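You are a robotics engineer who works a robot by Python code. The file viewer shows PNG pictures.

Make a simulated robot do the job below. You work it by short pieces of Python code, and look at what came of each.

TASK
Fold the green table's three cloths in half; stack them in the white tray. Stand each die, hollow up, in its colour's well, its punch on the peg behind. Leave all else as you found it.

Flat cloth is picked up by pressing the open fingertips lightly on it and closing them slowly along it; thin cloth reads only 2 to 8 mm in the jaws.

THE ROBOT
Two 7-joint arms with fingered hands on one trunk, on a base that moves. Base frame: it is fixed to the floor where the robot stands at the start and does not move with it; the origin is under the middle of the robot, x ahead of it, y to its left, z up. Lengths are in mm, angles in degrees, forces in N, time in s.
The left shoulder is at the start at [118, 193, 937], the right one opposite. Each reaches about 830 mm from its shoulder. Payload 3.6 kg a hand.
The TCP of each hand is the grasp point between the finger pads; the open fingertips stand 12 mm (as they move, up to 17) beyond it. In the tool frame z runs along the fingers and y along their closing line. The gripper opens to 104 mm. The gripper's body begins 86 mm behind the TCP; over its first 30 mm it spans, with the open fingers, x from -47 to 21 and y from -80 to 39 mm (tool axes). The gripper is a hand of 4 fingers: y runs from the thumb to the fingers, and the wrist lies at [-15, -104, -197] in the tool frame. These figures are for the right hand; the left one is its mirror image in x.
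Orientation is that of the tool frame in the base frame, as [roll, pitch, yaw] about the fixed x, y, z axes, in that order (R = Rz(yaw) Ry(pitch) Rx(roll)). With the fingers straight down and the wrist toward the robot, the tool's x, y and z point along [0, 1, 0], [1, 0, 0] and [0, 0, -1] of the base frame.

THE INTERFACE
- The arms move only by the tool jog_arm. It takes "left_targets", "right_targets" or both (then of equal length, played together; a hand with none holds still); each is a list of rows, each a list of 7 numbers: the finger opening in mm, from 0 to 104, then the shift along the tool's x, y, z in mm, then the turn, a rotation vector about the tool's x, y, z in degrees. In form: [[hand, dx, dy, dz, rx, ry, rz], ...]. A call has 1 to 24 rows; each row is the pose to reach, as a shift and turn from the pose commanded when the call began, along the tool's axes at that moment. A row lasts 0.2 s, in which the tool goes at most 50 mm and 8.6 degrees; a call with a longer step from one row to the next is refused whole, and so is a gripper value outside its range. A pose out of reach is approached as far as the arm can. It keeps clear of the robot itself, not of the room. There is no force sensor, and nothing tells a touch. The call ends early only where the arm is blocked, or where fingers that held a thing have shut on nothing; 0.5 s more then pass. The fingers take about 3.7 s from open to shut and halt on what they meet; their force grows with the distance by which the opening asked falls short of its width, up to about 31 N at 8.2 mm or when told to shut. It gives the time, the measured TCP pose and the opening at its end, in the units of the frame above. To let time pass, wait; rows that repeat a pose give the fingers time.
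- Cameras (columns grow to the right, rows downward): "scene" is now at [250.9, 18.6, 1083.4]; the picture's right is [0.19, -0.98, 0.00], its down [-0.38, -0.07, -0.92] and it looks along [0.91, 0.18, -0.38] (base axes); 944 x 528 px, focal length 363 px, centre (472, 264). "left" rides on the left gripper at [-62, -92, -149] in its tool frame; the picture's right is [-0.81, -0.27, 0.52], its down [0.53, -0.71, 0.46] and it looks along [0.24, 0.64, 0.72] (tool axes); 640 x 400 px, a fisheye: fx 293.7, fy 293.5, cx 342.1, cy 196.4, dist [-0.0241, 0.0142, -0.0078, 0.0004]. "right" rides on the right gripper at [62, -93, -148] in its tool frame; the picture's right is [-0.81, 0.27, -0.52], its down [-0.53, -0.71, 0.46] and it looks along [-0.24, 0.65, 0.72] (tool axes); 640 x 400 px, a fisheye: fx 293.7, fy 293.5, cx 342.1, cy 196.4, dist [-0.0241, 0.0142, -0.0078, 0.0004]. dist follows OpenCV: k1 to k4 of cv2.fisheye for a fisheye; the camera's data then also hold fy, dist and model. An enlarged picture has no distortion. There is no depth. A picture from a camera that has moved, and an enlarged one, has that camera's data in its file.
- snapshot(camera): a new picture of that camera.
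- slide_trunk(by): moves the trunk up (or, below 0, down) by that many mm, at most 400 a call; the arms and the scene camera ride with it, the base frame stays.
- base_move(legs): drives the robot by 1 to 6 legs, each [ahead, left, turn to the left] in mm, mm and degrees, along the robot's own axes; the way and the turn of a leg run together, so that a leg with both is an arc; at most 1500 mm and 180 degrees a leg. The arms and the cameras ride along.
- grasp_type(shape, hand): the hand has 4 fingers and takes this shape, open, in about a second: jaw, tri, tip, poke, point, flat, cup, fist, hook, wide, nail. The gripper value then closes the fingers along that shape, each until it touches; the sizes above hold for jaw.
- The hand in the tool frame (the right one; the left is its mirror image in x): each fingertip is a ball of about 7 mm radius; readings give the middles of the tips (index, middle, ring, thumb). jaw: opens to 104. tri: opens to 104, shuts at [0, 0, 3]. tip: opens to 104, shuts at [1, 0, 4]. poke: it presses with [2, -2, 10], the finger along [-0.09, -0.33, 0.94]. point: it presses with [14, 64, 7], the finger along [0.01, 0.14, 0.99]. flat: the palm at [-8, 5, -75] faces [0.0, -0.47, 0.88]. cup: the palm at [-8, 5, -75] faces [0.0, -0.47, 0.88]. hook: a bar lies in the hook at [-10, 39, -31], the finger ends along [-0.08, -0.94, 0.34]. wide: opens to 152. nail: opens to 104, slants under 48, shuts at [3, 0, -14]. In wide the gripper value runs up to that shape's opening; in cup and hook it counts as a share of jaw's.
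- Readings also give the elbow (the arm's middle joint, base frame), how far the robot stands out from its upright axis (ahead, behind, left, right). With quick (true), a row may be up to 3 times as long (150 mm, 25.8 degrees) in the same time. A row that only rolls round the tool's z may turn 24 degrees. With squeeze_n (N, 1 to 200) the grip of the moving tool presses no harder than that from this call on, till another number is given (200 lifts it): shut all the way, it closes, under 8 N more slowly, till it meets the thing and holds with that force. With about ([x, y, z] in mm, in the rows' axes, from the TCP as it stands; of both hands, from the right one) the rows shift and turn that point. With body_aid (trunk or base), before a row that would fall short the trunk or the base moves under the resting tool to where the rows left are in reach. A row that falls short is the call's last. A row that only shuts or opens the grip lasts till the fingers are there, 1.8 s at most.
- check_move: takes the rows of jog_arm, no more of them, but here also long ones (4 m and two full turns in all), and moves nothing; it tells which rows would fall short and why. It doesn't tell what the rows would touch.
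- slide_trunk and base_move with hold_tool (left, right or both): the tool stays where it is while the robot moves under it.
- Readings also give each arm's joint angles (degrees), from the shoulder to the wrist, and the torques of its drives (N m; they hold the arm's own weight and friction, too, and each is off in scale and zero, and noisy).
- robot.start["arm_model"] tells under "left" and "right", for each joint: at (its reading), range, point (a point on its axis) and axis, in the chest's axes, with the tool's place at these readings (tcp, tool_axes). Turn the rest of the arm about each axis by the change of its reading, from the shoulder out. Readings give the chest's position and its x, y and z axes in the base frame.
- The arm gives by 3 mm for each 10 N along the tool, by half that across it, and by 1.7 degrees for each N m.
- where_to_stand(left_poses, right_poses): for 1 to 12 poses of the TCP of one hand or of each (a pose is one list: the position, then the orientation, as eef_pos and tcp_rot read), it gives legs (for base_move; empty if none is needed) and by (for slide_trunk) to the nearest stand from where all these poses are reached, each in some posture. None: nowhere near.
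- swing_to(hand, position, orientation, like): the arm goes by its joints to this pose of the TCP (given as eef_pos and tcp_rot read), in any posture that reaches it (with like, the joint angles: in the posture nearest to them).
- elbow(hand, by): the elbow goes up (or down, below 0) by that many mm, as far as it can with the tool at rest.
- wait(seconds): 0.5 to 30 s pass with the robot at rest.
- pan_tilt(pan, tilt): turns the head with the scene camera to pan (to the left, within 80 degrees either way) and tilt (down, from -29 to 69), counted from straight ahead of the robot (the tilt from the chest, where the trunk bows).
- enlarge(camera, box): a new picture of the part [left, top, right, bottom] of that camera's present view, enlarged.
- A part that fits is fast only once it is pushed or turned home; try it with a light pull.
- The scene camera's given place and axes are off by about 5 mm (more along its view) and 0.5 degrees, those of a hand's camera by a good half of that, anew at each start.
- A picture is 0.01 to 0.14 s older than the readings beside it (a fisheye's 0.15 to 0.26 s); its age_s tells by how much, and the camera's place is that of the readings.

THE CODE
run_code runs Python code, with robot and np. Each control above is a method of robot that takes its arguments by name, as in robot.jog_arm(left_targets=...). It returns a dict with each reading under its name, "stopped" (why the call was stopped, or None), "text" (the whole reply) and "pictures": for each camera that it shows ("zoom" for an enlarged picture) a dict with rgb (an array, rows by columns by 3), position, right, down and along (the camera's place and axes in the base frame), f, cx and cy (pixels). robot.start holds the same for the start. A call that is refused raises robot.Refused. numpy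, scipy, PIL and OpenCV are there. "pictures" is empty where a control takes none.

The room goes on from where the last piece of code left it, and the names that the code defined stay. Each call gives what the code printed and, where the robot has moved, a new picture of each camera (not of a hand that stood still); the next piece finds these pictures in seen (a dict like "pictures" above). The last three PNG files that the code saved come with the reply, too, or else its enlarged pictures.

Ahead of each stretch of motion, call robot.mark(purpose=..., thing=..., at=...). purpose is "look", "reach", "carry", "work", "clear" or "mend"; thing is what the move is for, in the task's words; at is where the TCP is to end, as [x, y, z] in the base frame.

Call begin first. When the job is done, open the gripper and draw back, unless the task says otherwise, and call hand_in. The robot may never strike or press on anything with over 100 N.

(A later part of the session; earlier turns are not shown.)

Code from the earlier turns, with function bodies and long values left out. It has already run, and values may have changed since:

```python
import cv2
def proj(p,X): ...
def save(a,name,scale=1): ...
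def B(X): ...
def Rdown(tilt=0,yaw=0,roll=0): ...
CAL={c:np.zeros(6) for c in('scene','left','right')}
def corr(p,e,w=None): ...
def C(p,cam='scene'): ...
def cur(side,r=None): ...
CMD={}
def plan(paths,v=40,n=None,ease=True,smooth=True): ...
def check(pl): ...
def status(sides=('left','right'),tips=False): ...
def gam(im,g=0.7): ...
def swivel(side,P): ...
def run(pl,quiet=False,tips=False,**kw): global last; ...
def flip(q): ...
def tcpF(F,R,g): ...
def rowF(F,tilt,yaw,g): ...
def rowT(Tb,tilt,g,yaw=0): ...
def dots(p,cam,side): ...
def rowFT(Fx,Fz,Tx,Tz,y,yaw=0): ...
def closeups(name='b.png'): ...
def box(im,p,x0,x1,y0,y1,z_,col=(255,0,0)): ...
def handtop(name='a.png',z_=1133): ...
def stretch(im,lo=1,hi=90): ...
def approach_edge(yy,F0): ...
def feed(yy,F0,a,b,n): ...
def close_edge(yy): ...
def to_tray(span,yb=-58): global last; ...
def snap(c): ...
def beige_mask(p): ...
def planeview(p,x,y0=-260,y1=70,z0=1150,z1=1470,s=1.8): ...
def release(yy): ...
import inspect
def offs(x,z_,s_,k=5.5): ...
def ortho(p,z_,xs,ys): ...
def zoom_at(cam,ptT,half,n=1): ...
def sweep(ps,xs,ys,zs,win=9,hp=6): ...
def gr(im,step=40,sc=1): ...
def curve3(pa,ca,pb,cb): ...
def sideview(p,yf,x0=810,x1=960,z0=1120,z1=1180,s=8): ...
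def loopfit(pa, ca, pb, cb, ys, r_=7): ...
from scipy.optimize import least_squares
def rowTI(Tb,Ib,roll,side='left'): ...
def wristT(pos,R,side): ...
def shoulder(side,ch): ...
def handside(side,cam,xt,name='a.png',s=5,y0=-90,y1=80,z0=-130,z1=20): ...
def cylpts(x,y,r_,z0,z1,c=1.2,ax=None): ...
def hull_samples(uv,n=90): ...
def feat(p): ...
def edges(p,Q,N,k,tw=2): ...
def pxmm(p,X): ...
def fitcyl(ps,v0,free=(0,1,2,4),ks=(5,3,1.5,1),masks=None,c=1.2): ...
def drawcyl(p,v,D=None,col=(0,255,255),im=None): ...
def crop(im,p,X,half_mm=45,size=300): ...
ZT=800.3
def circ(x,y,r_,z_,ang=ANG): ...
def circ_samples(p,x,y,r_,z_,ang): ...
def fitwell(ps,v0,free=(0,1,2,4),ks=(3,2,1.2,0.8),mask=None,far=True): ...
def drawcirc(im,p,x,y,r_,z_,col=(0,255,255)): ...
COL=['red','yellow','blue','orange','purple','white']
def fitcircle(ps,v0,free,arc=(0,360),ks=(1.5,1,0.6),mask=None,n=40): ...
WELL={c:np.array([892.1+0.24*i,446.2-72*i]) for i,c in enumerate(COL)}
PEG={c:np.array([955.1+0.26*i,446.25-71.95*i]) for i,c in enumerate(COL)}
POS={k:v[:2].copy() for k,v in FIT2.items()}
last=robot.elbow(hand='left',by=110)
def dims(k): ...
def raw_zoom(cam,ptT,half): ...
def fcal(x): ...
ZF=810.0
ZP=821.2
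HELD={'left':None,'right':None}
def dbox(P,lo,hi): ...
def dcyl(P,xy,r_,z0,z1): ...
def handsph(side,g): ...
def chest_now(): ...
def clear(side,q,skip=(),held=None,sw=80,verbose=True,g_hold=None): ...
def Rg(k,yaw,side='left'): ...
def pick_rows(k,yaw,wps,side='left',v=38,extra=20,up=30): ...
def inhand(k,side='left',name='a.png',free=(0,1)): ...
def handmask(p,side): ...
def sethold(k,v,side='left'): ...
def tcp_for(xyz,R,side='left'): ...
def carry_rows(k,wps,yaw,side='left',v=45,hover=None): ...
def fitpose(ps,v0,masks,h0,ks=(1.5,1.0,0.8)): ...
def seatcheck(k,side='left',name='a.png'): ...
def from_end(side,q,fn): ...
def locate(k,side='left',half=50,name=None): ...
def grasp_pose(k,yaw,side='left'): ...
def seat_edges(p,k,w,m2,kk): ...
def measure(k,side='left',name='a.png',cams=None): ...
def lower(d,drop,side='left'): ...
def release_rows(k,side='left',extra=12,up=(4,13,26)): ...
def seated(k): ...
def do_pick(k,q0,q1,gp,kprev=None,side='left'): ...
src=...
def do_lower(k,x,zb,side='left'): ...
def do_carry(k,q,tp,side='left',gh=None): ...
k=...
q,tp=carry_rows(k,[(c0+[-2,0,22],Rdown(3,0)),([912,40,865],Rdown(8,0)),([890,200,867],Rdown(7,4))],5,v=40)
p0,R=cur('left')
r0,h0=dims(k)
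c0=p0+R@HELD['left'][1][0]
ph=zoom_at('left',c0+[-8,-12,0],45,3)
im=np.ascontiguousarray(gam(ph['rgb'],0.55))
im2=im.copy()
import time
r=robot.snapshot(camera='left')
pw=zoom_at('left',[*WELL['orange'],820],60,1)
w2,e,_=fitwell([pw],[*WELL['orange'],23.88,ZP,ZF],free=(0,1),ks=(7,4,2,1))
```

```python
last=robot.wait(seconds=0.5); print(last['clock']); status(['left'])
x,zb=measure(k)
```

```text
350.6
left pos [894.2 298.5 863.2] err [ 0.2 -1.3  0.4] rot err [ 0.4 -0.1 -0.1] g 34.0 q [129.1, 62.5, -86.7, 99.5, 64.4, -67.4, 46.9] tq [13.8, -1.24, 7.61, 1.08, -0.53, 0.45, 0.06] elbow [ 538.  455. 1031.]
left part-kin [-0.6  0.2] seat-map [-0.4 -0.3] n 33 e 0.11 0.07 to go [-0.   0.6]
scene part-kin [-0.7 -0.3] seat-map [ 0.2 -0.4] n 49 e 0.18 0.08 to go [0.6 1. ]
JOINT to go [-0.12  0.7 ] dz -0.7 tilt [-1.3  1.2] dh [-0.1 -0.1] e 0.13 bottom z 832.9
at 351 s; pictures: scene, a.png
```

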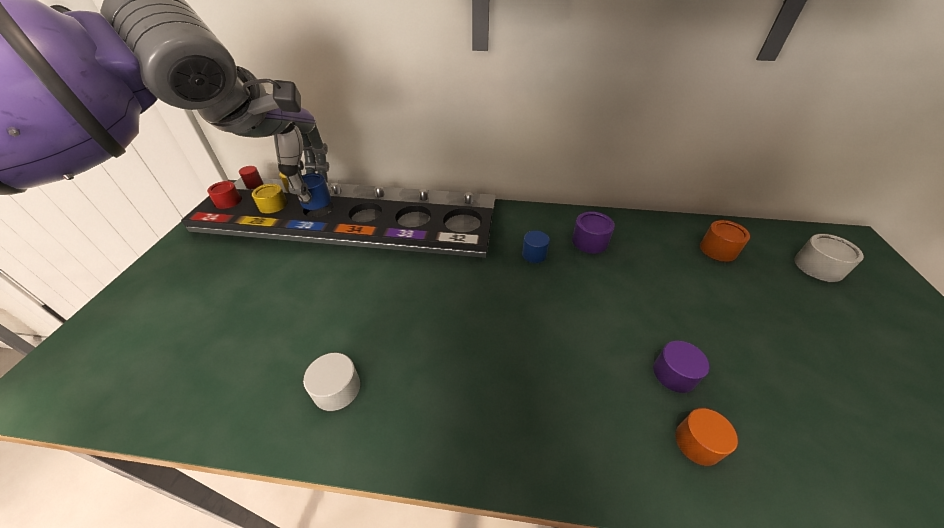

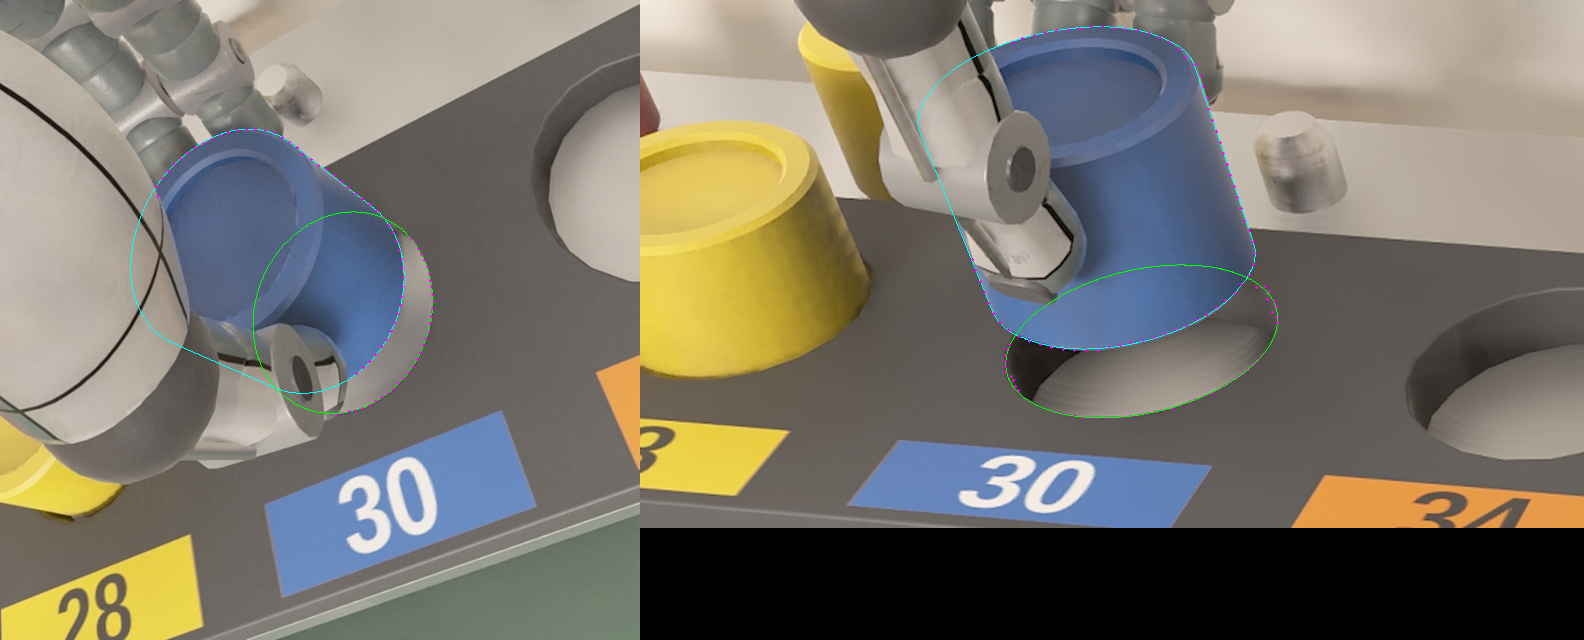

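```python
exec(inspect.getsource(do_carry).replace("    res=clear(","    q=q+[q[-1]]*2\n    res=clear("))
x[:2]=[0.15,0.85]
ok,im1=do_lower(k,x,833.3); save(im1,'b.png')
if ok:
    kp=k; q0=release_rows(kp)
    k=('punch','blue'); POS[k]=locate(k,'scene',40)
    q1,gp=from_end('left',q0,lambda:pick_rows(k,20,[([882,260,872],Rg(k,7)),([852,70,864],Rdown(5,16,-2))],v=45,up=28))
    im=do_pick(k,q0,q1,gp,kp)
    save(im,'a.png')
```

```text
left pos [894.4 299.8 840.2] err [ 0.3 -0.9  0.5] rot err [-0.1 -0.1  0. ] g 34.0 q [127.8, 63.0, -89.2, 99.6, 63.0, -63.8, 48.4] tq [13.97, -1.21, 7.5, 0.98, -0.49, 0.37, 0.06] elbow [ 536.  457. 1026.]
   tips [[-5.8, 24.1, 4.3], [11.3, 24.5, 3.9], [27.6, 17.9, 0.6], [-0.4, -26.3, 2.8]]
lowered: arm gave [0.1 0.4 0.1] slip in hand [ 0. -0.]
('punch', 'blue') scene d [0.1 0.2] 0.05
clear: blue die 4@0, plate 7@0, peg 16@0, base 19@0, yellow punch 26@0, yellow die 28@3, shelf 28@11 | reach 441 rows 23
check: every row is in reach
left fingertips at the last pose, as now bent (base frame): [[878.0, 78.0, 823.0], [871.0, 93.0, 822.0], [858.0, 106.0, 825.0], [831.0, 62.0, 822.0]]
left pos [857.  -19.9 826. ] err [ 0.2 -0.9  0.2] rot err [ 0.2 -0.  -0.2] g 24.8 q [126.6, 15.7, -90.8, 97.1, 51.0, -94.6, 101.4] tq [17.08, -1.45, 6.8, 1.19, -0.66, -0.11, 0.03] elbow [ 675.  247. 1022.]
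   tips [[-7.3, 19.1, 4.2], [11.4, 18.6, 4.4], [28.1, 13.2, 0.6], [0.4, -21.9, 2.9]]
grip fit 0.03 moved [-0.6 -1.4]
in hand [ 2.6 -3.4 25.5]
at 360 s; pictures: scene, left, b.png, a.png
```

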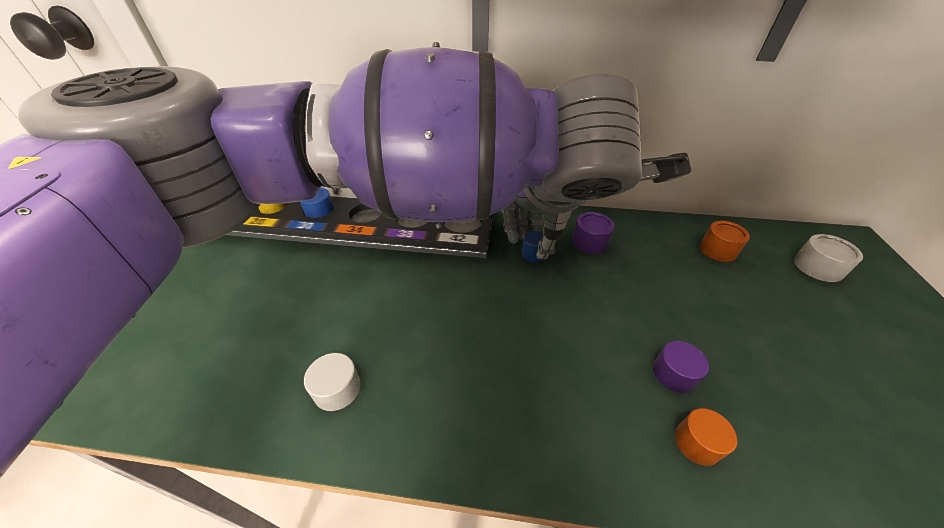

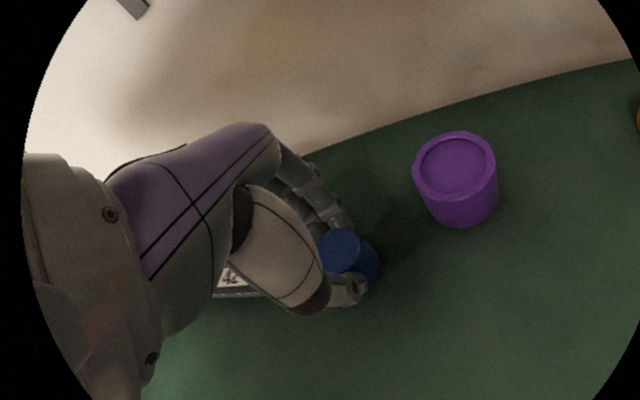

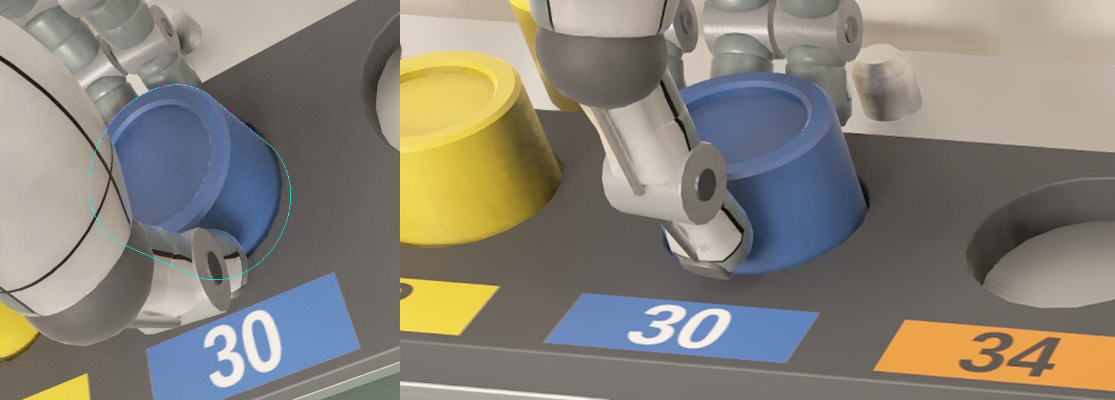

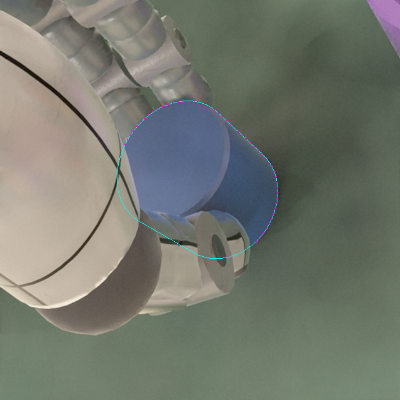

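```python
c0=CMD['left'][0]
q,tp=carry_rows(k,[(c0+[0,2,24],Rg(k,21)),([868,50,860],Rdown(5,30,-3)),([905,170,861],Rdown(4,47,-3)),([945,255,861],Rg(k,57))],60,v=42,hover=[0.5,0,-1])
q=q+[q[-1]]*2
kr=('die','orange')
qr=plan({'right':([([770,-305,876],Rg(kr,12,'right'))],[(0,76),(1,67)])},n=len(q)-2)['right']; qr=qr+[qr[-1]]*2
res=clear('left',q,held=HELD['left'],g_hold=25); clear('right',qr,sw=135)
robot.mark(purpose='carry',thing='blue punch',at=B(tp-[0,0,24]).tolist())
pl={'left':q,'right':qr}
if min(d for d,i in res.values())>=4 and 'every row' in check(pl)['text'] and run(pl,tips=True):
    x,zb=measure(k)
```

```text
clear: peg 9@11, plate 12@3, shelf 13@6, wall 14@11, blue die 20@8, base 23@11, yellow punch 24@11 | reach 516 rows 14
clear: white die 68@11, orange die 71@11, shelf 82@11, purple punch 135@11, orange punch 160@11, wall 171@11, purple die 181@11 | reach 343 rows 14
check: every row is in reach
left fingertips at the last pose, as now bent (base frame): [[934.0, 419.0, 857.0], [918.0, 426.0, 856.0], [899.0, 428.0, 859.0], [911.0, 384.0, 856.0]]
right fingertips at the last pose, as now bent (base frame): [[840.0, -201.0, 873.0], [845.0, -217.0, 874.0], [851.0, -233.0, 877.0], [755.0, -235.0, 872.0]]
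left pos [958.2 302.3 859.6] err [ 0.5 -1.3  0.5] rot err [ 0.  -0.1 -0.2] g 25.1 q [130.1, 38.7, -89.9, 73.8, 52.7, -93.2, 94.5] tq [18.34, -1.95, 6.21, 0.74, -0.75, -0.01, 0.01] elbow [ 630.  363. 1037.]
   tips [[-5.5, 19.0, 4.0], [11.4, 18.6, 4.4], [28.1, 13.2, 0.6], [0.4, -21.9, 2.9]]
right pos [ 769.9 -305.9  875.8] err [-0.1 -0.9 -0.2] rot err [-0.1 -0.  -0. ] g 67.6 q [20.2, 109.2, 15.5, 122.0, 84.1, -44.6, 33.7] tq [8.81, 9.49, 7.03, -2.05, -0.19, 0.49, 0.14] elbow [ 418. -485. 1119.]
   tips [[5.6, 41.5, 3.8], [-10.3, 41.3, 3.8], [-28.6, 40.9, -0.2], [-0.5, -40.5, 3.3]]
left part-kin [-0.2 -0.5] seat-map [0.1 2.9] n 0 e 0.12 0.03 to go [-0.7  4.6]
scene part-kin [0.  2.6] seat-map [-0.3 -0.6] n 49 e 0.19 0.06 to go [-1.4 -1.9]
JOINT to go [-0.02  1.81] dz -0.21 tilt [-8.3  4. ] dh [-4.5  1.8] e 0.28 bottom z 833.7
at 364 s; pictures: scene, right, left, a.png
```

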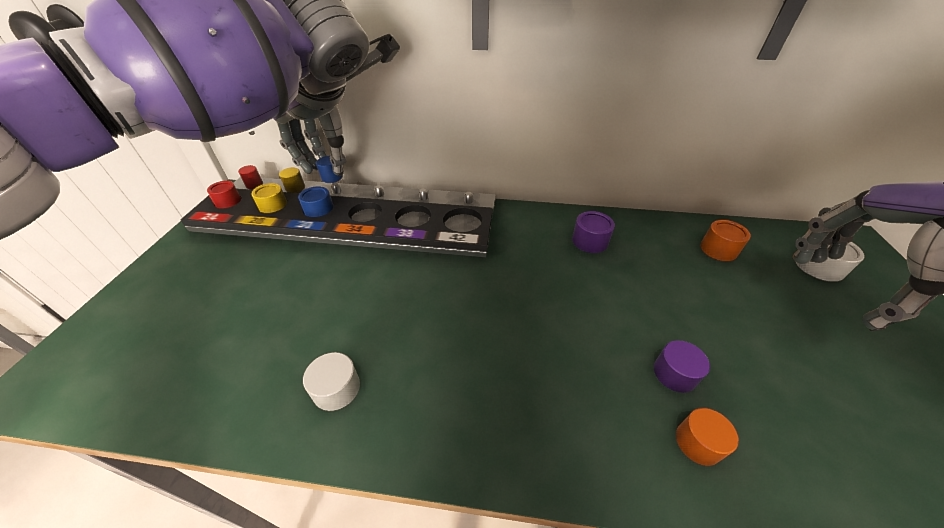

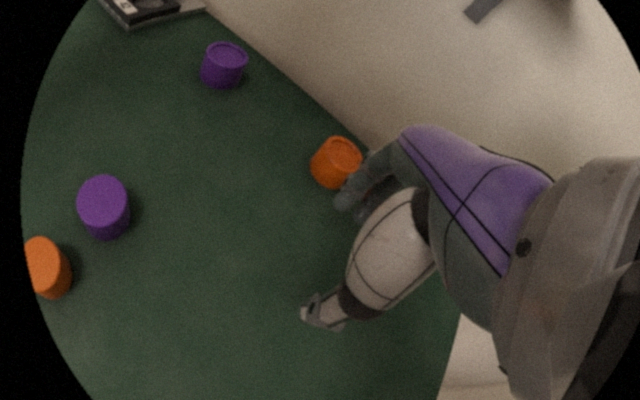

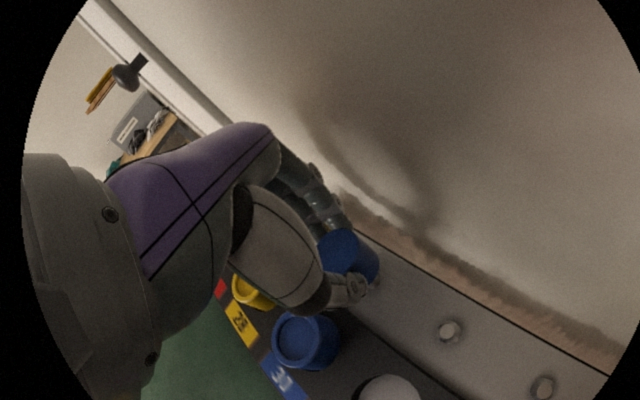

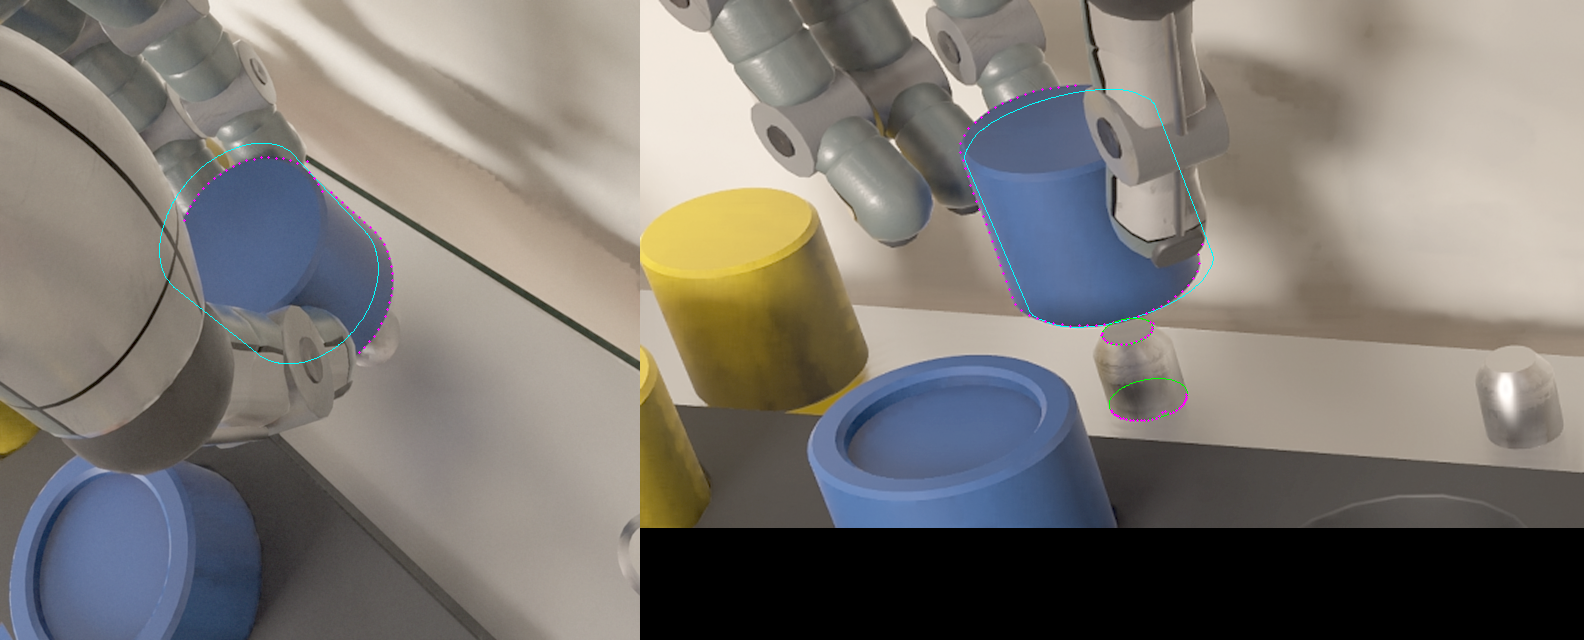

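```python
def pegoff(c,side='left'):
    pw=zoom_at(side,[*PEG[c],815],32,2); w=PEG[c].copy()
    wb,e=fitcircle([pw],[*w,7.0,ZF],(0,1),arc=(-80,80),ks=(3,1.5,0.8)); wt,e2=fitcircle([pw],[*wb[:2],4.5,824.35],(0,1),ks=(1.5,0.8))
    print(c,'peg off base',(wb[:2]-w).round(2),round(e,2),'top',(wt[:2]-w).round(2),round(e2,2)); return (wb[:2]+wt[:2])/2-w
src=inspect.getsource(measure) if 'msrc' not in globals() else msrc
msrc=globals().get('msrc') or src
if 'x[5+i]' not in msrc:
    msrc=msrc.replace("""        o=[[x[2]/1.5*0.4,x[3]/3*0.4,x[4]/3*0.4]]
        for p in ps:
            _,E_,N,sc=p['D']; P=B(cylpts(p['w'][0]-x[0],p['w'][1]-x[1],r0,c0[2]+x[2],c0[2]+x[2]+h0,ax=x[3:5]))""","XX")
print('x[5+i]' in msrc, len(msrc))
```

```text
Traceback (most recent call last):
  File "code158", line 5, in <module>
    src=inspect.getsource(measure) if 'msrc' not in globals() else msrc
        ~~~~~~~~~~~~~~~~~^^^^^^^^^
OSError: could not get source code
at 364 s; pictures: none, as the robot has not moved
```

```python
def measure(k,side='left',name='a.png',off=None):
    p0,R=cur(side); r0,h0=dims(k); c0=p0+R@HELD[side][1][0]; c=k[1]; w0=(WELL if k[0]=='die' else PEG)[c]
    if off is None and k[0]=='punch' and c!='white': off=pegoff(COL[COL.index(c)+1],side)
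    ps=[]
    for cam in (side,'scene'):
        p=zoom_at(cam,c0+[0,0,2],85 if cam==side else 30,3); p['cam']=cam; ps.append(p)
    ms=[handmask(p,side) for p in ps]; n=len(ps)
    for i,p in enumerate(ps):
        v,e,_=fitcyl([p],[c0[0],c0[1],r0,c0[2],c0[2]+h0,0,0],ks=(4,2.5,1.2),free=(0,1),masks=[ms[i]]); p['v']=v; p['w']=w0.copy()
        H=cv2.convexHull(proj(p,B(cylpts(*v[:5]))).astype(np.float32))
        p['m2']=(lambda H,m,sc:lambda Q:m(Q)&np.array([cv2.pointPolygonTest(H,(float(a_),float(b_)),True)<-1.6*sc for a_,b_ in Q]))(H,ms[i],pxmm(p,c0)); es=0
        if i==0 and off is not None:
            p['w']=w0+off; SE=[(np.zeros((0,2)),None,7.0,ZF)] if k[0]=='punch' else []
        else:
            for kk in (3,2,1.2,0.8):
                SE,sc=seat_edges(p,k,p['w'],p['m2'],kk)
                if not SE: break
                s=least_squares(lambda w:np.r_[np.concatenate([((E_*N).sum(1)-(proj(p,B(circ(w[0],w[1],r_,z_)))@N.T).max(0))/sc for E_,N,r_,z_ in SE]),0.02*(w-w0)],p['w'],loss='cauchy',f_scale=max(0.15,0.15*kk)); p['w']=s.x; es=np.median(abs(s.fun))
        p['SE']=SE
        _,_,D=fitcyl([p],v,ks=(1.5,),free=(0,1,5,6),masks=[ms[i]]); p['D']=D[0]
        print(p['cam'],'part-kin',(v[:2]-c0[:2]).round(1),'seat-map',(p['w']-w0).round(1),'n',sum(len(a_[0]) for a_ in SE),'e',round(e,2),round(float(es),2),'to go',(p['w']-v[:2]).round(1))
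    def f(x):
        o=[[x[2]/1.5*0.3,x[3]/2*0.3,x[4]/2*0.3],x[5:]/1.5*0.3]
        for i,p in enumerate(ps):
            _,E_,N,sc=p['D']; P=B(cylpts(p['w'][0]-x[0],p['w'][1]-x[1],r0-0.1,c0[2]+x[2],c0[2]+x[2]+h0+x[5+i],ax=x[3:5]))
            o.append(((E_*N).sum(1)-(proj(p,P)@N.T).max(0))/sc)
        return np.concatenate(o)
    s=least_squares(f,np.r_[ps[0]['w']-ps[0]['v'][:2],0,0,0,np.zeros(n)],loss='soft_l1',f_scale=0.3); x=s.x
    print('JOINT to go',x[:2].round(2),'dz',x[2].round(2),'tilt',x[3:5].round(1),'dh',x[5:].round(1),'e',np.median(abs(s.fun)).round(2),'bottom z',(c0[2]+x[2]).round(1))
    ims=[]
    for p in ps:
        im=drawcyl(p,[p['w'][0]-x[0],p['w'][1]-x[1],r0,c0[2]+x[2],c0[2]+x[2]+h0,x[3],x[4]],p['D'])
        for E_,N,r_,z_ in p['SE']:
            drawcirc(im,p,*p['w'],r_,z_,col=(0,255,0))
            for e_ in E_: cv2.circle(im,tuple(np.round(e_).astype(int).tolist()),1,(255,0,255),-1)
        ims.append(np.pad(im,((0,640-im.shape[0]),(0,0),(0,0))))
    save(np.hstack(ims),name)
    return x,c0[2]+x[2]
x,zb=measure(k); pegoff('purple')
# right camera: check its mount on the known parts
OB=[]
for k_ in [('die','orange'),('die','purple'),('punch','purple'),('punch','orange')]:
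    ps_=zoom_at('scene',[*POS[k_],815],45,1); r0,h0=dims(k_)
    POS[k_]=fitcyl([ps_],[*POS[k_],r0,ZT,ZT+h0],ks=(3,2,1),free=(0,1))[0][:2]
    raw=raw_zoom('right',[*POS[k_],815],42); p=C(raw,'right')
    v,e,D=fitcyl([p],[*POS[k_],r0,ZT,ZT+h0],ks=(5,3),free=(0,1)); v,e,D=fitcyl([p],v,ks=(1.5,1)); print(k_,(v[:2]-POS[k_]).round(1),(v[2]-r0).round(2),round(e,2))
    OB.append((raw,k_,D[0][1],D[0][2],D[0][3]))
def fcal(x):
    o=[(x-CAL['right'])/np.array([2,2,2,.2,.2,.2])*0.3]
    for raw,k_,E_,N,sc in OB:
        p=corr(raw,x); r0,h0=dims(k_); o.append(((E_*N).sum(1)-(proj(p,B(cylpts(*POS[k_],r0,ZT,ZT+h0)))@N.T).max(0))/sc)
    return np.concatenate(o)
s=least_squares(fcal,CAL['right'],loss='cauchy',f_scale=0.3); print(CAL['right'],'->',s.x,np.median(abs(fcal(CAL['right']))),np.median(abs(s.fun))); calR=s.x
```

```text
orange peg off base [ 1.83 -1.65] 0.3 top [ 1.91 -1.68] 0.33
left part-kin [-0.2 -0.4] seat-map [ 1.9 -1.7] n 0 e 0.12 0.0 to go [1.1 0.1]
scene part-kin [0.  2.6] seat-map [-0.3 -0.6] n 49 e 0.18 0.06 to go [-1.4 -1.9]
JOINT to go [1.24 1.13] dz 1.46 tilt [-3.7  0.8] dh [-1.3  0.1] e 0.23 bottom z 835.4
purple peg off base [0.26 0.22] 0.37 top [-0.06  0.59] 0.38
('die', 'orange') [ 0.9 -2.3] 0.07 0.03
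('die', 'purple') [ 1.5 -2.2] 0.05 0.03
('punch', 'purple') [ 1.9 -2.4] -0.02 0.05
('punch', 'orange') [ 1.7 -1.5] 0.35 0.14
[ 3.28 -0.41 -1.51 -0.16 -0.09 -0.3 ] -> [ 0.1  -1.31 -3.87 -0.21  0.16 -0.37] 2.300911660974861 0.12519522599044192
at 364 s; pictures: a.png
```

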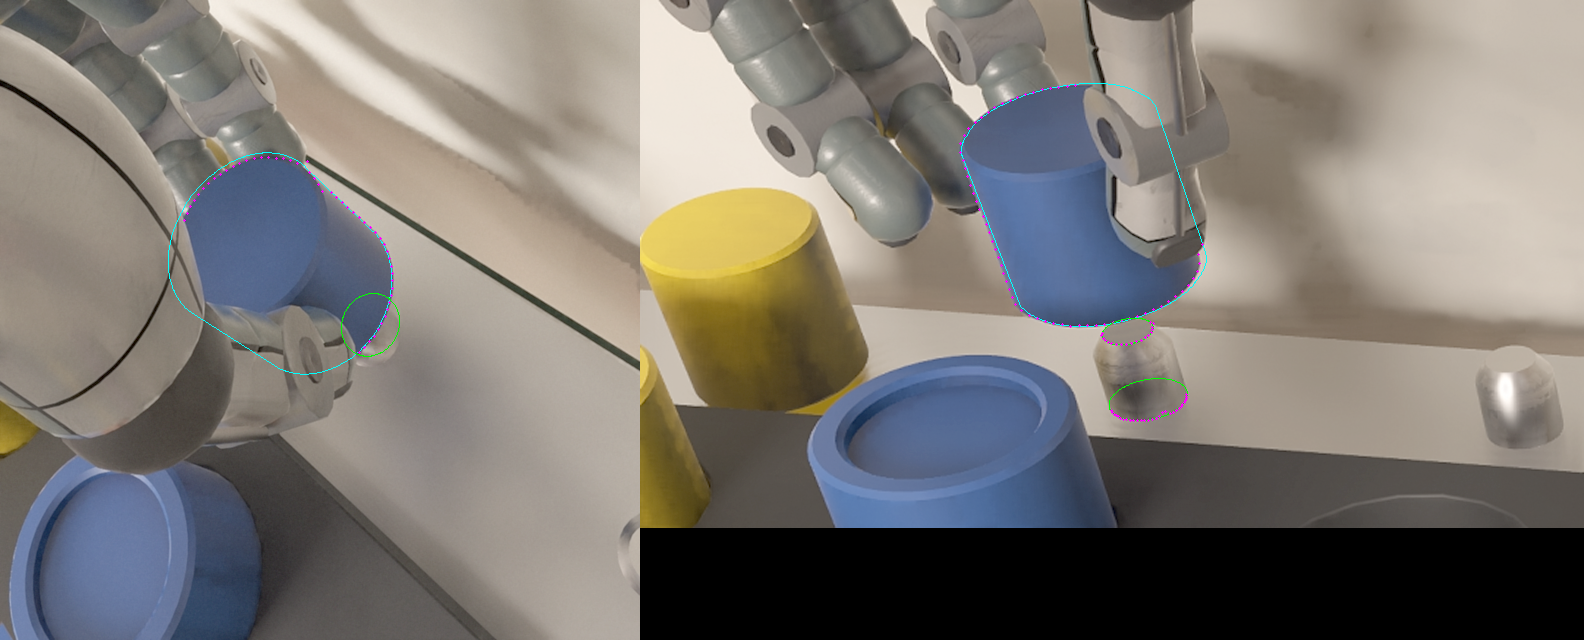

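```python
import inspect
print(k, HELD, CMD.keys() if hasattr(CMD,'keys') else None)
status()
r1=robot.snapshot(camera='left'); r2=robot.snapshot(camera='scene')
from PIL import Image
Image.fromarray(r1['pictures']['left']['rgb']).resize((1280,800)).save('a.png')
Image.fromarray(r2['pictures']['scene']['rgb']).save('b.png')
```

```text
('punch', 'blue') {'left': (('punch', 'blue'), (array([ 2.61, -3.41, 25.5 ]), array([[-0.34,  0.94, -0.05],
       [ 0.94,  0.34,  0.04],
       [ 0.05, -0.03, -1.  ]]))), 'right': None} dict_keys(['left', 'right'])
left pos [958.2 302.3 859.6] err [ 0.5 -1.3  0.5] rot err [ 0.  -0.1 -0.2] g 25.1 q [130.1, 38.7, -89.9, 73.8, 52.7, -93.2, 94.5] tq [18.34, -1.95, 6.21, 0.74, -0.75, -0.01, 0.01] elbow [ 630.  363. 1037.]
right pos [ 769.9 -305.9  875.8] err [-0.1 -0.9 -0.2] rot err [-0.1 -0.  -0. ] g 67.6 q [20.2, 109.2, 15.5, 122.0, 84.1, -44.6, 33.7] tq [8.81, 9.49, 7.03, -2.05, -0.19, 0.49, 0.14] elbow [ 418. -485. 1119.]
at 364 s; pictures: a.png, b.png
```

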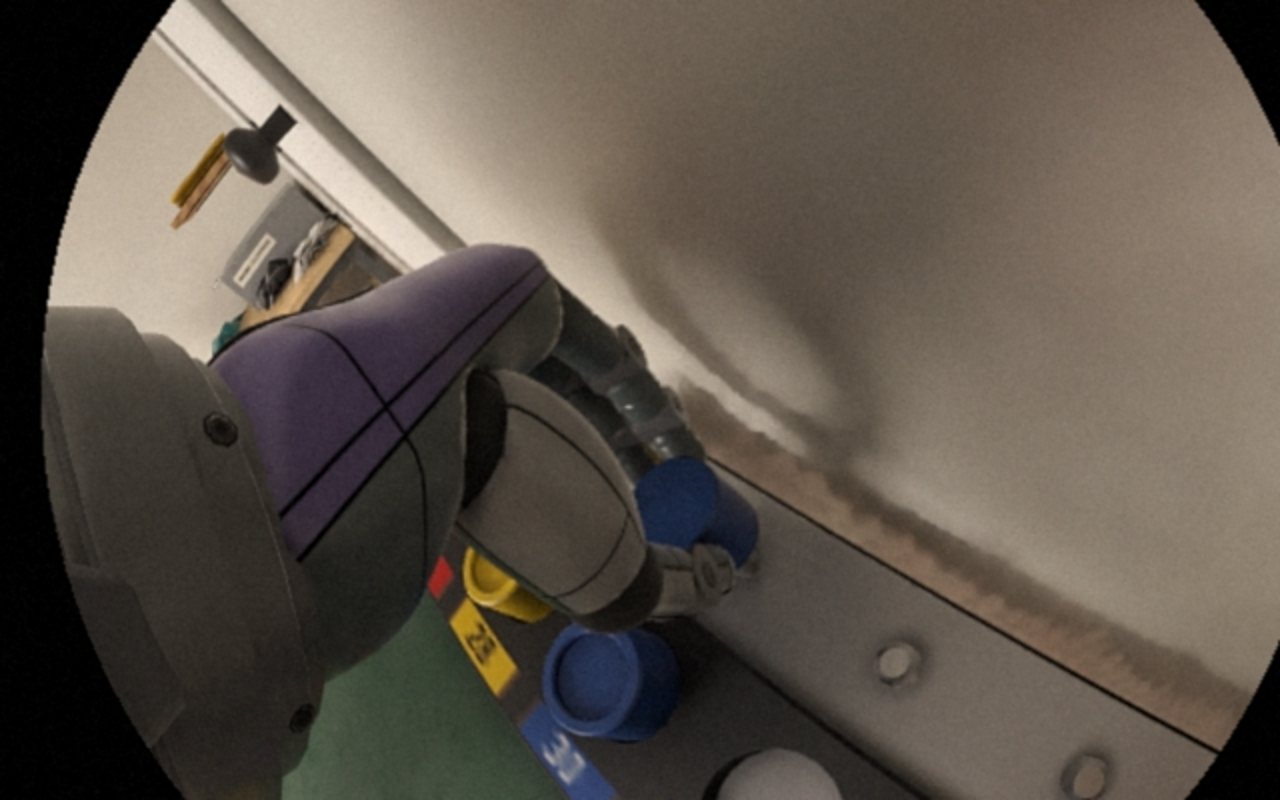

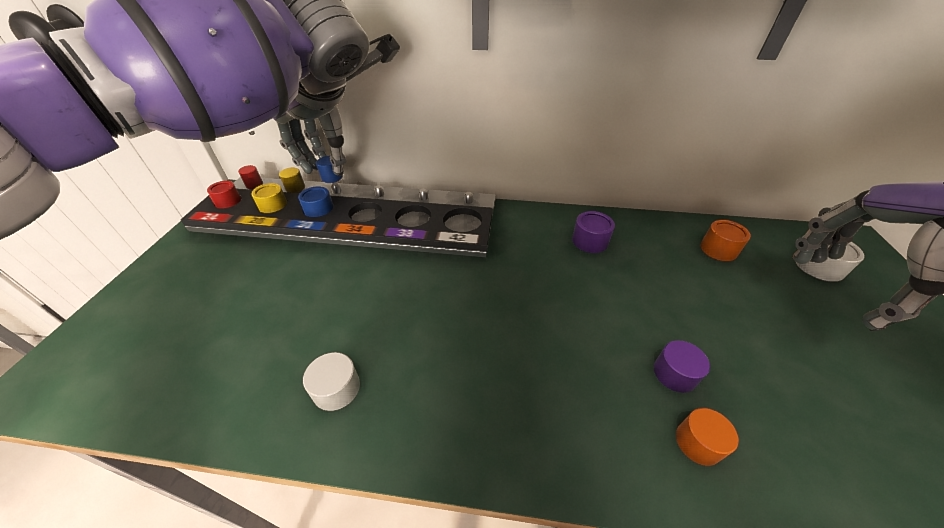

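```python
import dis
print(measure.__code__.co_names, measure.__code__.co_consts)
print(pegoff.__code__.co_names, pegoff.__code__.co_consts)
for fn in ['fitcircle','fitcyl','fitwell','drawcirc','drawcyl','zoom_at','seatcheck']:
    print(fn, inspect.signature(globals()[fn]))
res=measure(k,'left')
print(res)
```

```text
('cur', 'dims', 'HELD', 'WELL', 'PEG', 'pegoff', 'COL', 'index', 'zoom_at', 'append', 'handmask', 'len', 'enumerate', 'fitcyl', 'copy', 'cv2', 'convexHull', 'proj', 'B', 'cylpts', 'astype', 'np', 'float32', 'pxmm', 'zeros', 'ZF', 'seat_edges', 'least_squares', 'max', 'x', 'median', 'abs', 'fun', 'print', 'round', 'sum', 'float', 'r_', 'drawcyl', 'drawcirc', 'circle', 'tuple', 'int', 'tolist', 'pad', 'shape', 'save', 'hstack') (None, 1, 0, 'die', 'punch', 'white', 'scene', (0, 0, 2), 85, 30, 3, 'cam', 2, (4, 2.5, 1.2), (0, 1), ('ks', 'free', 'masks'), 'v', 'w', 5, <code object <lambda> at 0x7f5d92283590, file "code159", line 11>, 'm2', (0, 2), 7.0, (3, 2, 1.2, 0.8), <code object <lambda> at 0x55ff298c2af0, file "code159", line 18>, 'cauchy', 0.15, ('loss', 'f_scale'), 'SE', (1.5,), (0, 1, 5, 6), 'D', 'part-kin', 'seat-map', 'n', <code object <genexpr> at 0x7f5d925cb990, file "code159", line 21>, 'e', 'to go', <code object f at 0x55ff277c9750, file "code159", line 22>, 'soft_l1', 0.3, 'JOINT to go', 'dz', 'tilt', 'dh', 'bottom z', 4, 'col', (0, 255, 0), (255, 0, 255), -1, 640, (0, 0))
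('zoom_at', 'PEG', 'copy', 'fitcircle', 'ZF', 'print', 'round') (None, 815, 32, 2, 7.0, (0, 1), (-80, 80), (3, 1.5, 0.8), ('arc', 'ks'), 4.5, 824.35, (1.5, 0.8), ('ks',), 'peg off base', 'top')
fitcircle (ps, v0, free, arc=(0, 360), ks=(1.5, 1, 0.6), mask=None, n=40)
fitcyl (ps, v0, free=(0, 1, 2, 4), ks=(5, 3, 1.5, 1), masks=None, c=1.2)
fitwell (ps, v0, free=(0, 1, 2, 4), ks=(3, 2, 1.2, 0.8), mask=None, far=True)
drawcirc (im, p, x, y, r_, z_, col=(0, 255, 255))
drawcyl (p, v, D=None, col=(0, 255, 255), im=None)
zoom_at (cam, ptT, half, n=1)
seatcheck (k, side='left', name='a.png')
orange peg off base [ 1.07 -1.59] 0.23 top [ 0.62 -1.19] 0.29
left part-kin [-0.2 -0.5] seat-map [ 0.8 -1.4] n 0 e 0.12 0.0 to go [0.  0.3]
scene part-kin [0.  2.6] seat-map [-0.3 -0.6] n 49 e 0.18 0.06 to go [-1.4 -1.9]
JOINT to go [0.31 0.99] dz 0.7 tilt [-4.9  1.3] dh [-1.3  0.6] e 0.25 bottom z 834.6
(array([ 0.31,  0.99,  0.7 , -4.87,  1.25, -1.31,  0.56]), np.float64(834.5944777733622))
at 364 s; pictures: a.png
```

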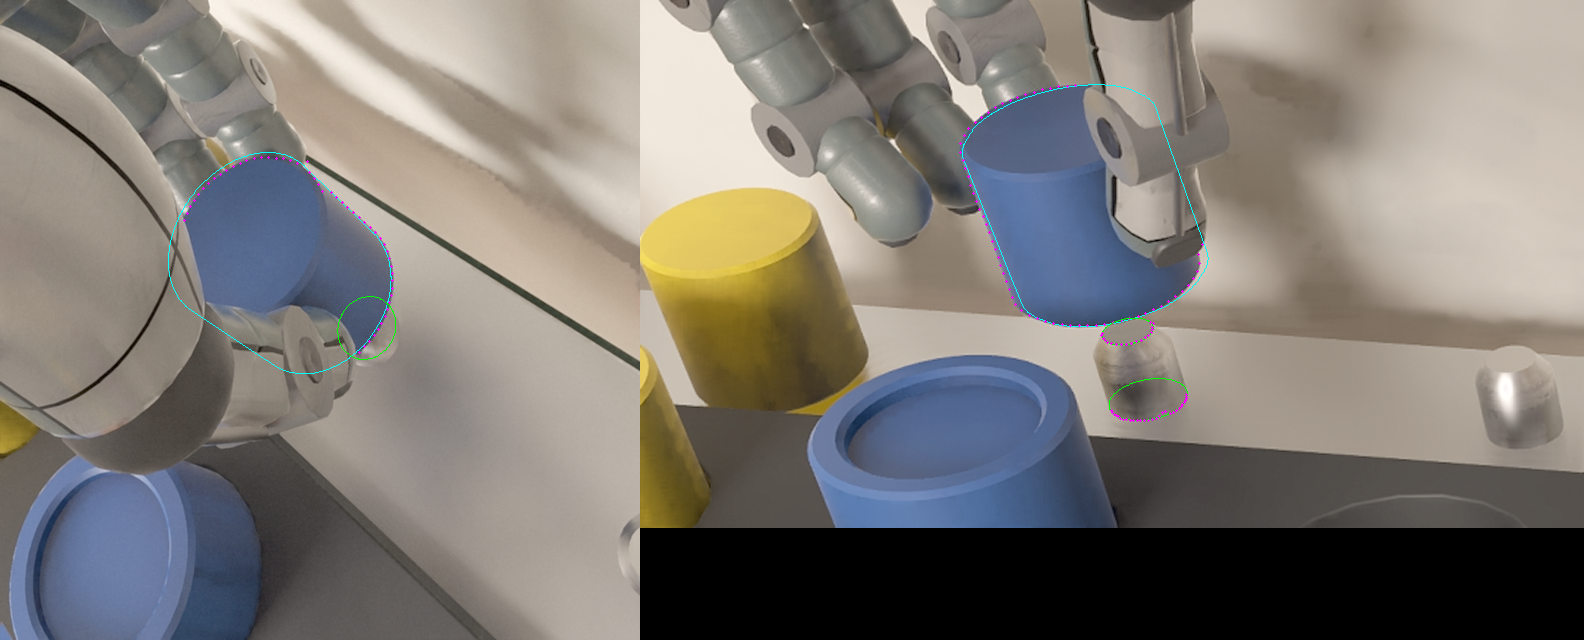

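```python
dis.dis(do_lower)
```

```text
2
               CALL                     1
               STORE_FAST              17 (im)

  15           LOAD_GLOBAL             41 (abs + NULL)
               LOAD_FAST               15 (de)
               LOAD_CONST               8 (2)
               BINARY_SUBSCR
               CALL                     1
               LOAD_CONST              21 (2.0)
               COMPARE_OP               2 (<)
               COPY                     1
               TO_BOOL
               POP_JUMP_IF_FALSE       77 (to L2)
               POP_TOP
               LOAD_GLOBAL             28 (np)
               LOAD_ATTR               42 (linalg)
               LOAD_ATTR               45 (norm + NULL|self)
               LOAD_FAST               15 (de)
               CALL                     1
               LOAD_CONST              22 (3)
               COMPARE_OP               2 (<)
               COPY                     1
               TO_BOOL
               POP_JUMP_IF_FALSE       36 (to L2)
               POP_TOP
               LOAD_GLOBAL             28 (np)
               LOAD_ATTR               42 (linalg)
               LOAD_ATTR               45 (norm + NULL|self)
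               LOAD_FAST_LOAD_FAST    186 (d1, d0)
               BINARY_OP               10 (-)
               CALL                     1
               LOAD_CONST              21 (2.0)
               COMPARE_OP               2 (<)
       L2:     LOAD_FAST               17 (im)
               BUILD_TUPLE              2
               RETURN_VALUE

Disassembly of <code object look at 0x55ff305adb20, file "<string>", line 5>:
  --           COPY_FREE_VARS           3
               MAKE_CELL                7 (cc)
               MAKE_CELL                8 (m)
               MAKE_CELL                9 (rr)

   5           RESUME                   0

   6           LOAD_GLOBAL              1 (cur + NULL)
               LOAD_DEREF              12 (side)
               CALL                     1
               UNPACK_SEQUENCE          2
               STORE_FAST_STORE_FAST    1 (p0, R)
               LOAD_FAST_LOAD_FAST      1 (p0, R)
               LOAD_GLOBAL              2 (HELD)
               LOAD_DEREF              12 (side)
               BINARY_SUBSCR
               LOAD_CONST               1 (1)
               BINARY_SUBSCR
               LOAD_CONST               2 (0)
               BINARY_SUBSCR
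               BINARY_OP                4 (@)
               BINARY_OP                0 (+)
               STORE_FAST               2 (c0)
               LOAD_GLOBAL              5 (zoom_at + NULL)
               LOAD_DEREF              12 (side)
               LOAD_FAST                2 (c0)
               BUILD_LIST               0
               LOAD_CONST               3 ((0, 0, 14))
               LIST_EXTEND              1
               BINARY_OP                0 (+)
               LOAD_CONST               4 (75)
               LOAD_CONST               1 (1)
               CALL                     4
               STORE_FAST               3 (p)
               LOAD_GLOBAL              7 (handmask + NULL)
               LOAD_FAST                3 (p)
               LOAD_DEREF              12 (side)
               CALL                     2
               STORE_DEREF              8 (m)
               LOAD_GLOBAL              9 (proj + NULL)
               LOAD_FAST                3 (p)
               LOAD_GLOBAL             11 (B + NULL)
               LOAD_GLOBAL             12 (np)
               LOAD_ATTR               15 (array + NULL|self)
               LOAD_FAST                2 (c0)
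               LOAD_CONST               2 (0)
               LOAD_CONST               2 (0)
               LOAD_DEREF              10 (h0)
               BUILD_LIST               3
               BINARY_OP                0 (+)
               BUILD_LIST               1
               CALL                     1
               CALL                     1
               CALL                     2
               LOAD_CONST               2 (0)
               BINARY_SUBSCR
               STORE_DEREF              7 (cc)
               LOAD_DEREF              11 (r0)
               LOAD_CONST               5 (3)
               BINARY_OP                0 (+)
               LOAD_GLOBAL             17 (pxmm + NULL)
               LOAD_FAST_LOAD_FAST     50 (p, c0)
               LOAD_CONST               2 (0)
               LOAD_CONST               2 (0)
               LOAD_DEREF              10 (h0)
               BUILD_LIST               3
               BINARY_OP                0 (+)
               CALL                     2
               BINARY_OP                5 (*)
               STORE_DEREF              9 (rr)

   7           LOAD_GLOBAL             19 (fitcyl + NULL)
               LOAD_FAST                3 (p)
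               BUILD_LIST               1
               LOAD_FAST                2 (c0)
               LOAD_CONST               2 (0)
               BINARY_SUBSCR
               LOAD_FAST                2 (c0)
               LOAD_CONST               1 (1)
               BINARY_SUBSCR
               LOAD_DEREF              11 (r0)
               LOAD_FAST                2 (c0)
               LOAD_CONST               6 (2)
               BINARY_SUBSCR
               LOAD_FAST                2 (c0)
               LOAD_CONST               6 (2)
               BINARY_SUBSCR
               LOAD_DEREF              10 (h0)
               BINARY_OP                0 (+)
               LOAD_CONST               2 (0)
               LOAD_CONST               2 (0)
               BUILD_LIST               7
               LOAD_CONST               7 ((2.5, 1.5, 1))
               LOAD_CONST               8 ((0, 1))
               LOAD_FAST                7 (cc)
               LOAD_FAST                8 (m)
               LOAD_FAST                9 (rr)
               BUILD_TUPLE              3
               LOAD_CONST               9 (<code object <lambda> at 0x7f5d92216630, file "<string>", line 7>)
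               MAKE_FUNCTION
               SET_FUNCTION_ATTRIBUTE   8 (closure)
               BUILD_LIST               1
               LOAD_CONST              10 (('ks', 'free', 'masks'))
               CALL_KW                  5
               UNPACK_SEQUENCE          3
               STORE_FAST_STORE_FAST   69 (v, e)
               STORE_FAST               6 (D)

   8           LOAD_FAST                4 (v)
               LOAD_CONST               0 (None)
               LOAD_CONST               6 (2)
               BINARY_SLICE
               LOAD_FAST                2 (c0)
               LOAD_CONST               0 (None)
               LOAD_CONST               6 (2)
               BINARY_SLICE
               BINARY_OP               10 (-)
               LOAD_FAST_LOAD_FAST     52 (p, v)
               LOAD_FAST                6 (D)
               BUILD_TUPLE              4
               RETURN_VALUE

Disassembly of <code object <lambda> at 0x7f5d92216630, file "<string>", line 7>:
  --           COPY_FREE_VARS           3

   7           RESUME                   0
               LOAD_DEREF               3 (m)
               PUSH_NULL
               LOAD_FAST                0 (Q)
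               CALL                     1
               LOAD_GLOBAL              0 (np)
               LOAD_ATTR                2 (linalg)
               LOAD_ATTR                5 (norm + NULL|self)
               LOAD_FAST                0 (Q)
               LOAD_DEREF               2 (cc)
               BINARY_OP               10 (-)
               LOAD_CONST               1 (1)
               LOAD_CONST               2 (('axis',))
               CALL_KW                  2
               LOAD_DEREF               4 (rr)
               LOAD_CONST               3 (1.1)
               BINARY_OP                5 (*)
               COMPARE_OP               2 (<)
               BINARY_OP                1 (&)
               RETURN_VALUE
at 364 s; pictures: none, as the robot has not moved
```

```python
def brief(fn):
    out=[];line=None
    for ins in dis.get_instructions(fn):
        if ins.starts_line: out.append('\n')
        if ins.opname.startswith(('LOAD','STORE','BINARY_OP','COMPARE')) :
            s=ins.argrepr.replace(' + NULL|self','').replace(' + NULL','')
            out.append(('='+s if ins.opname.startswith('STORE') else s)[:28])
    print(' '.join(out))
brief(do_lower); brief(release_rows); brief(pick_rows); brief(carry_rows); brief(do_pick); brief(do_carry)
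```

```text
cur side 0 CMD side 0 - =e0, zb ZF - 0.2 - =drop 
 robot mark 'carry' k 1 ' ' k 0 B CMD side 0 x 0 x 1 drop + tolist ('purpose', 'thing', 'at') 
 cur side =p0, R p0, R HELD side 1 0 @ + =c0 dims k =r0 =h0 
 h0 r0 side <code object look at 0x55ff3 =look 
 look 0 =d0 
 run side lower x None 2 drop side True ('tips',) 
 look =d1, p =v, D cur side 0 CMD side 0 - e0 - =de 
 zoom_at 'scene' v None 2 825 30 1 =ps_ 
 print 'lowered: arm gave' de round 1 'slip in hand' d1, d0 - round 1 
 np hstack cv2 resize drawcyl p, v D 0 (400, 400) cv2 resize gam ps_ 'rgb' 0.6 (715, 400) =im 
 abs de 2 2.0 < np linalg norm de 3 < np linalg norm d1, d0 - 2.0 < im

 
 CMD side =c0 2 dims k 0 * extra + =g np array last side '_fingertips' + =t, c0 1 np array 0 0.8 t (0, 1) t (1, 1) + 2 / t (3, 1) + * 2 / 0 @ =sh 0 sh 2 = 
 cur side 0 0.5 * c0 0 0.5 * + =p0, c0 0 2 p0 2 = 
 k 0 'die' bool(==) WELL PEG k 1 copy POS k = ZF BOT k = None HELD side = 
 last side '_gripper_width' + =g0 int np ceil g, g0 - 6.0 / =n 
 range n i =i, p0 sh min 1 i 1 + n / 1.3 * * + c0 1 g =i up u =u, p0 sh + 0 0 u + c0 1 g =u + 
 
 =i 
 
 =u

 
 grasp_pose k, yaw side =gp, Rk min 2 dims k 0 * extra + 104 =g0 
 plan side list wps gp 0 0 up + Rk + 0 CMD side 2 0.2 CMD side 2 0.9 g0 1 g0 v ('v',) =pl 
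 pl, side (0.6, 0.25, 0.05, 0) f =f, gp 0 0 up, f * + Rk, g0 =f + gp, Rk 0 + =q 
 q, gp 
 
 =f

 
 Rg k, yaw side =R, k 1 =c 
 k 0 'die' bool(==) np r_ WELL c ZP 12 + np r_ PEG c 834.4 =tgt 
 hover tgt, hover + =tgt 
 tcp_for tgt, R side =tp CMD side =c0 
 plan side list wps tp, R + 0 v ('v',) =pl 
 pl, side tp

 
 clear side, q0 q1 + None k ('g_hold', 'skip') 
 'every row' check side, q0 q1 + 'text' 
 q0 
 robot mark 'clear' kprev 1 ' ' kprev 0 B q0 -1 0 tolist ('purpose', 'thing', 'at') 
 run side, q0 True ('quiet',) 
 robot mark 'reach' k 1 ' ' k 0 B gp tolist ('purpose', 'thing', 'at') 
 run side, q1 True SQ ('tips', 'squeeze_n') 
 inhand k, side =p, v =e, D print 'grip fit' round e 2 'moved' v None 2 POS k - round 1 sethold k, v side 
 cv2 resize drawcyl p, v D 0 (400, 400)

 
 q, q -1 2 * + =q 
 clear side, q HELD side gh last side '_gripper_width' + ('held', 'g_hold') =res 
 min <code object <genexpr> at 0x res values 4 bool(<) print 'too close' 
 robot mark 'carry' k 1 ' ' k 0 B tp (0, 0, 24) - tolist ('purpose', 'thing', 'at') 
 'every row' check side, q 'text' run side, q True ('tips',) measure k, side
at 364 s; pictures: none, as the robot has not moved
```

```python
ok,im1=do_lower(k,np.array([0.0,0.1]),834.6)
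print(ok); save(im1,'a.png')
```

```text
left pos [958.1 302.  835.3] err [ 0.4 -1.7  0.6] rot err [-0.1 -0.1 -0.2] g 25.1 q [127.5, 38.8, -90.1, 74.0, 51.3, -91.5, 95.9] tq [17.9, -0.66, 6.19, 0.05, -1.28, 0.01, 0.05] elbow [ 630.  363. 1025.]
   tips [[-5.5, 19.0, 4.0], [11.2, 17.7, 3.7], [28.1, 13.2, 0.6], [0.4, -22.4, 3.4]]
lowered: arm gave [-0.  -0.4  0.1] slip in hand [-0.4 -0.2]
True
at 366 s; pictures: scene, left, a.png
```

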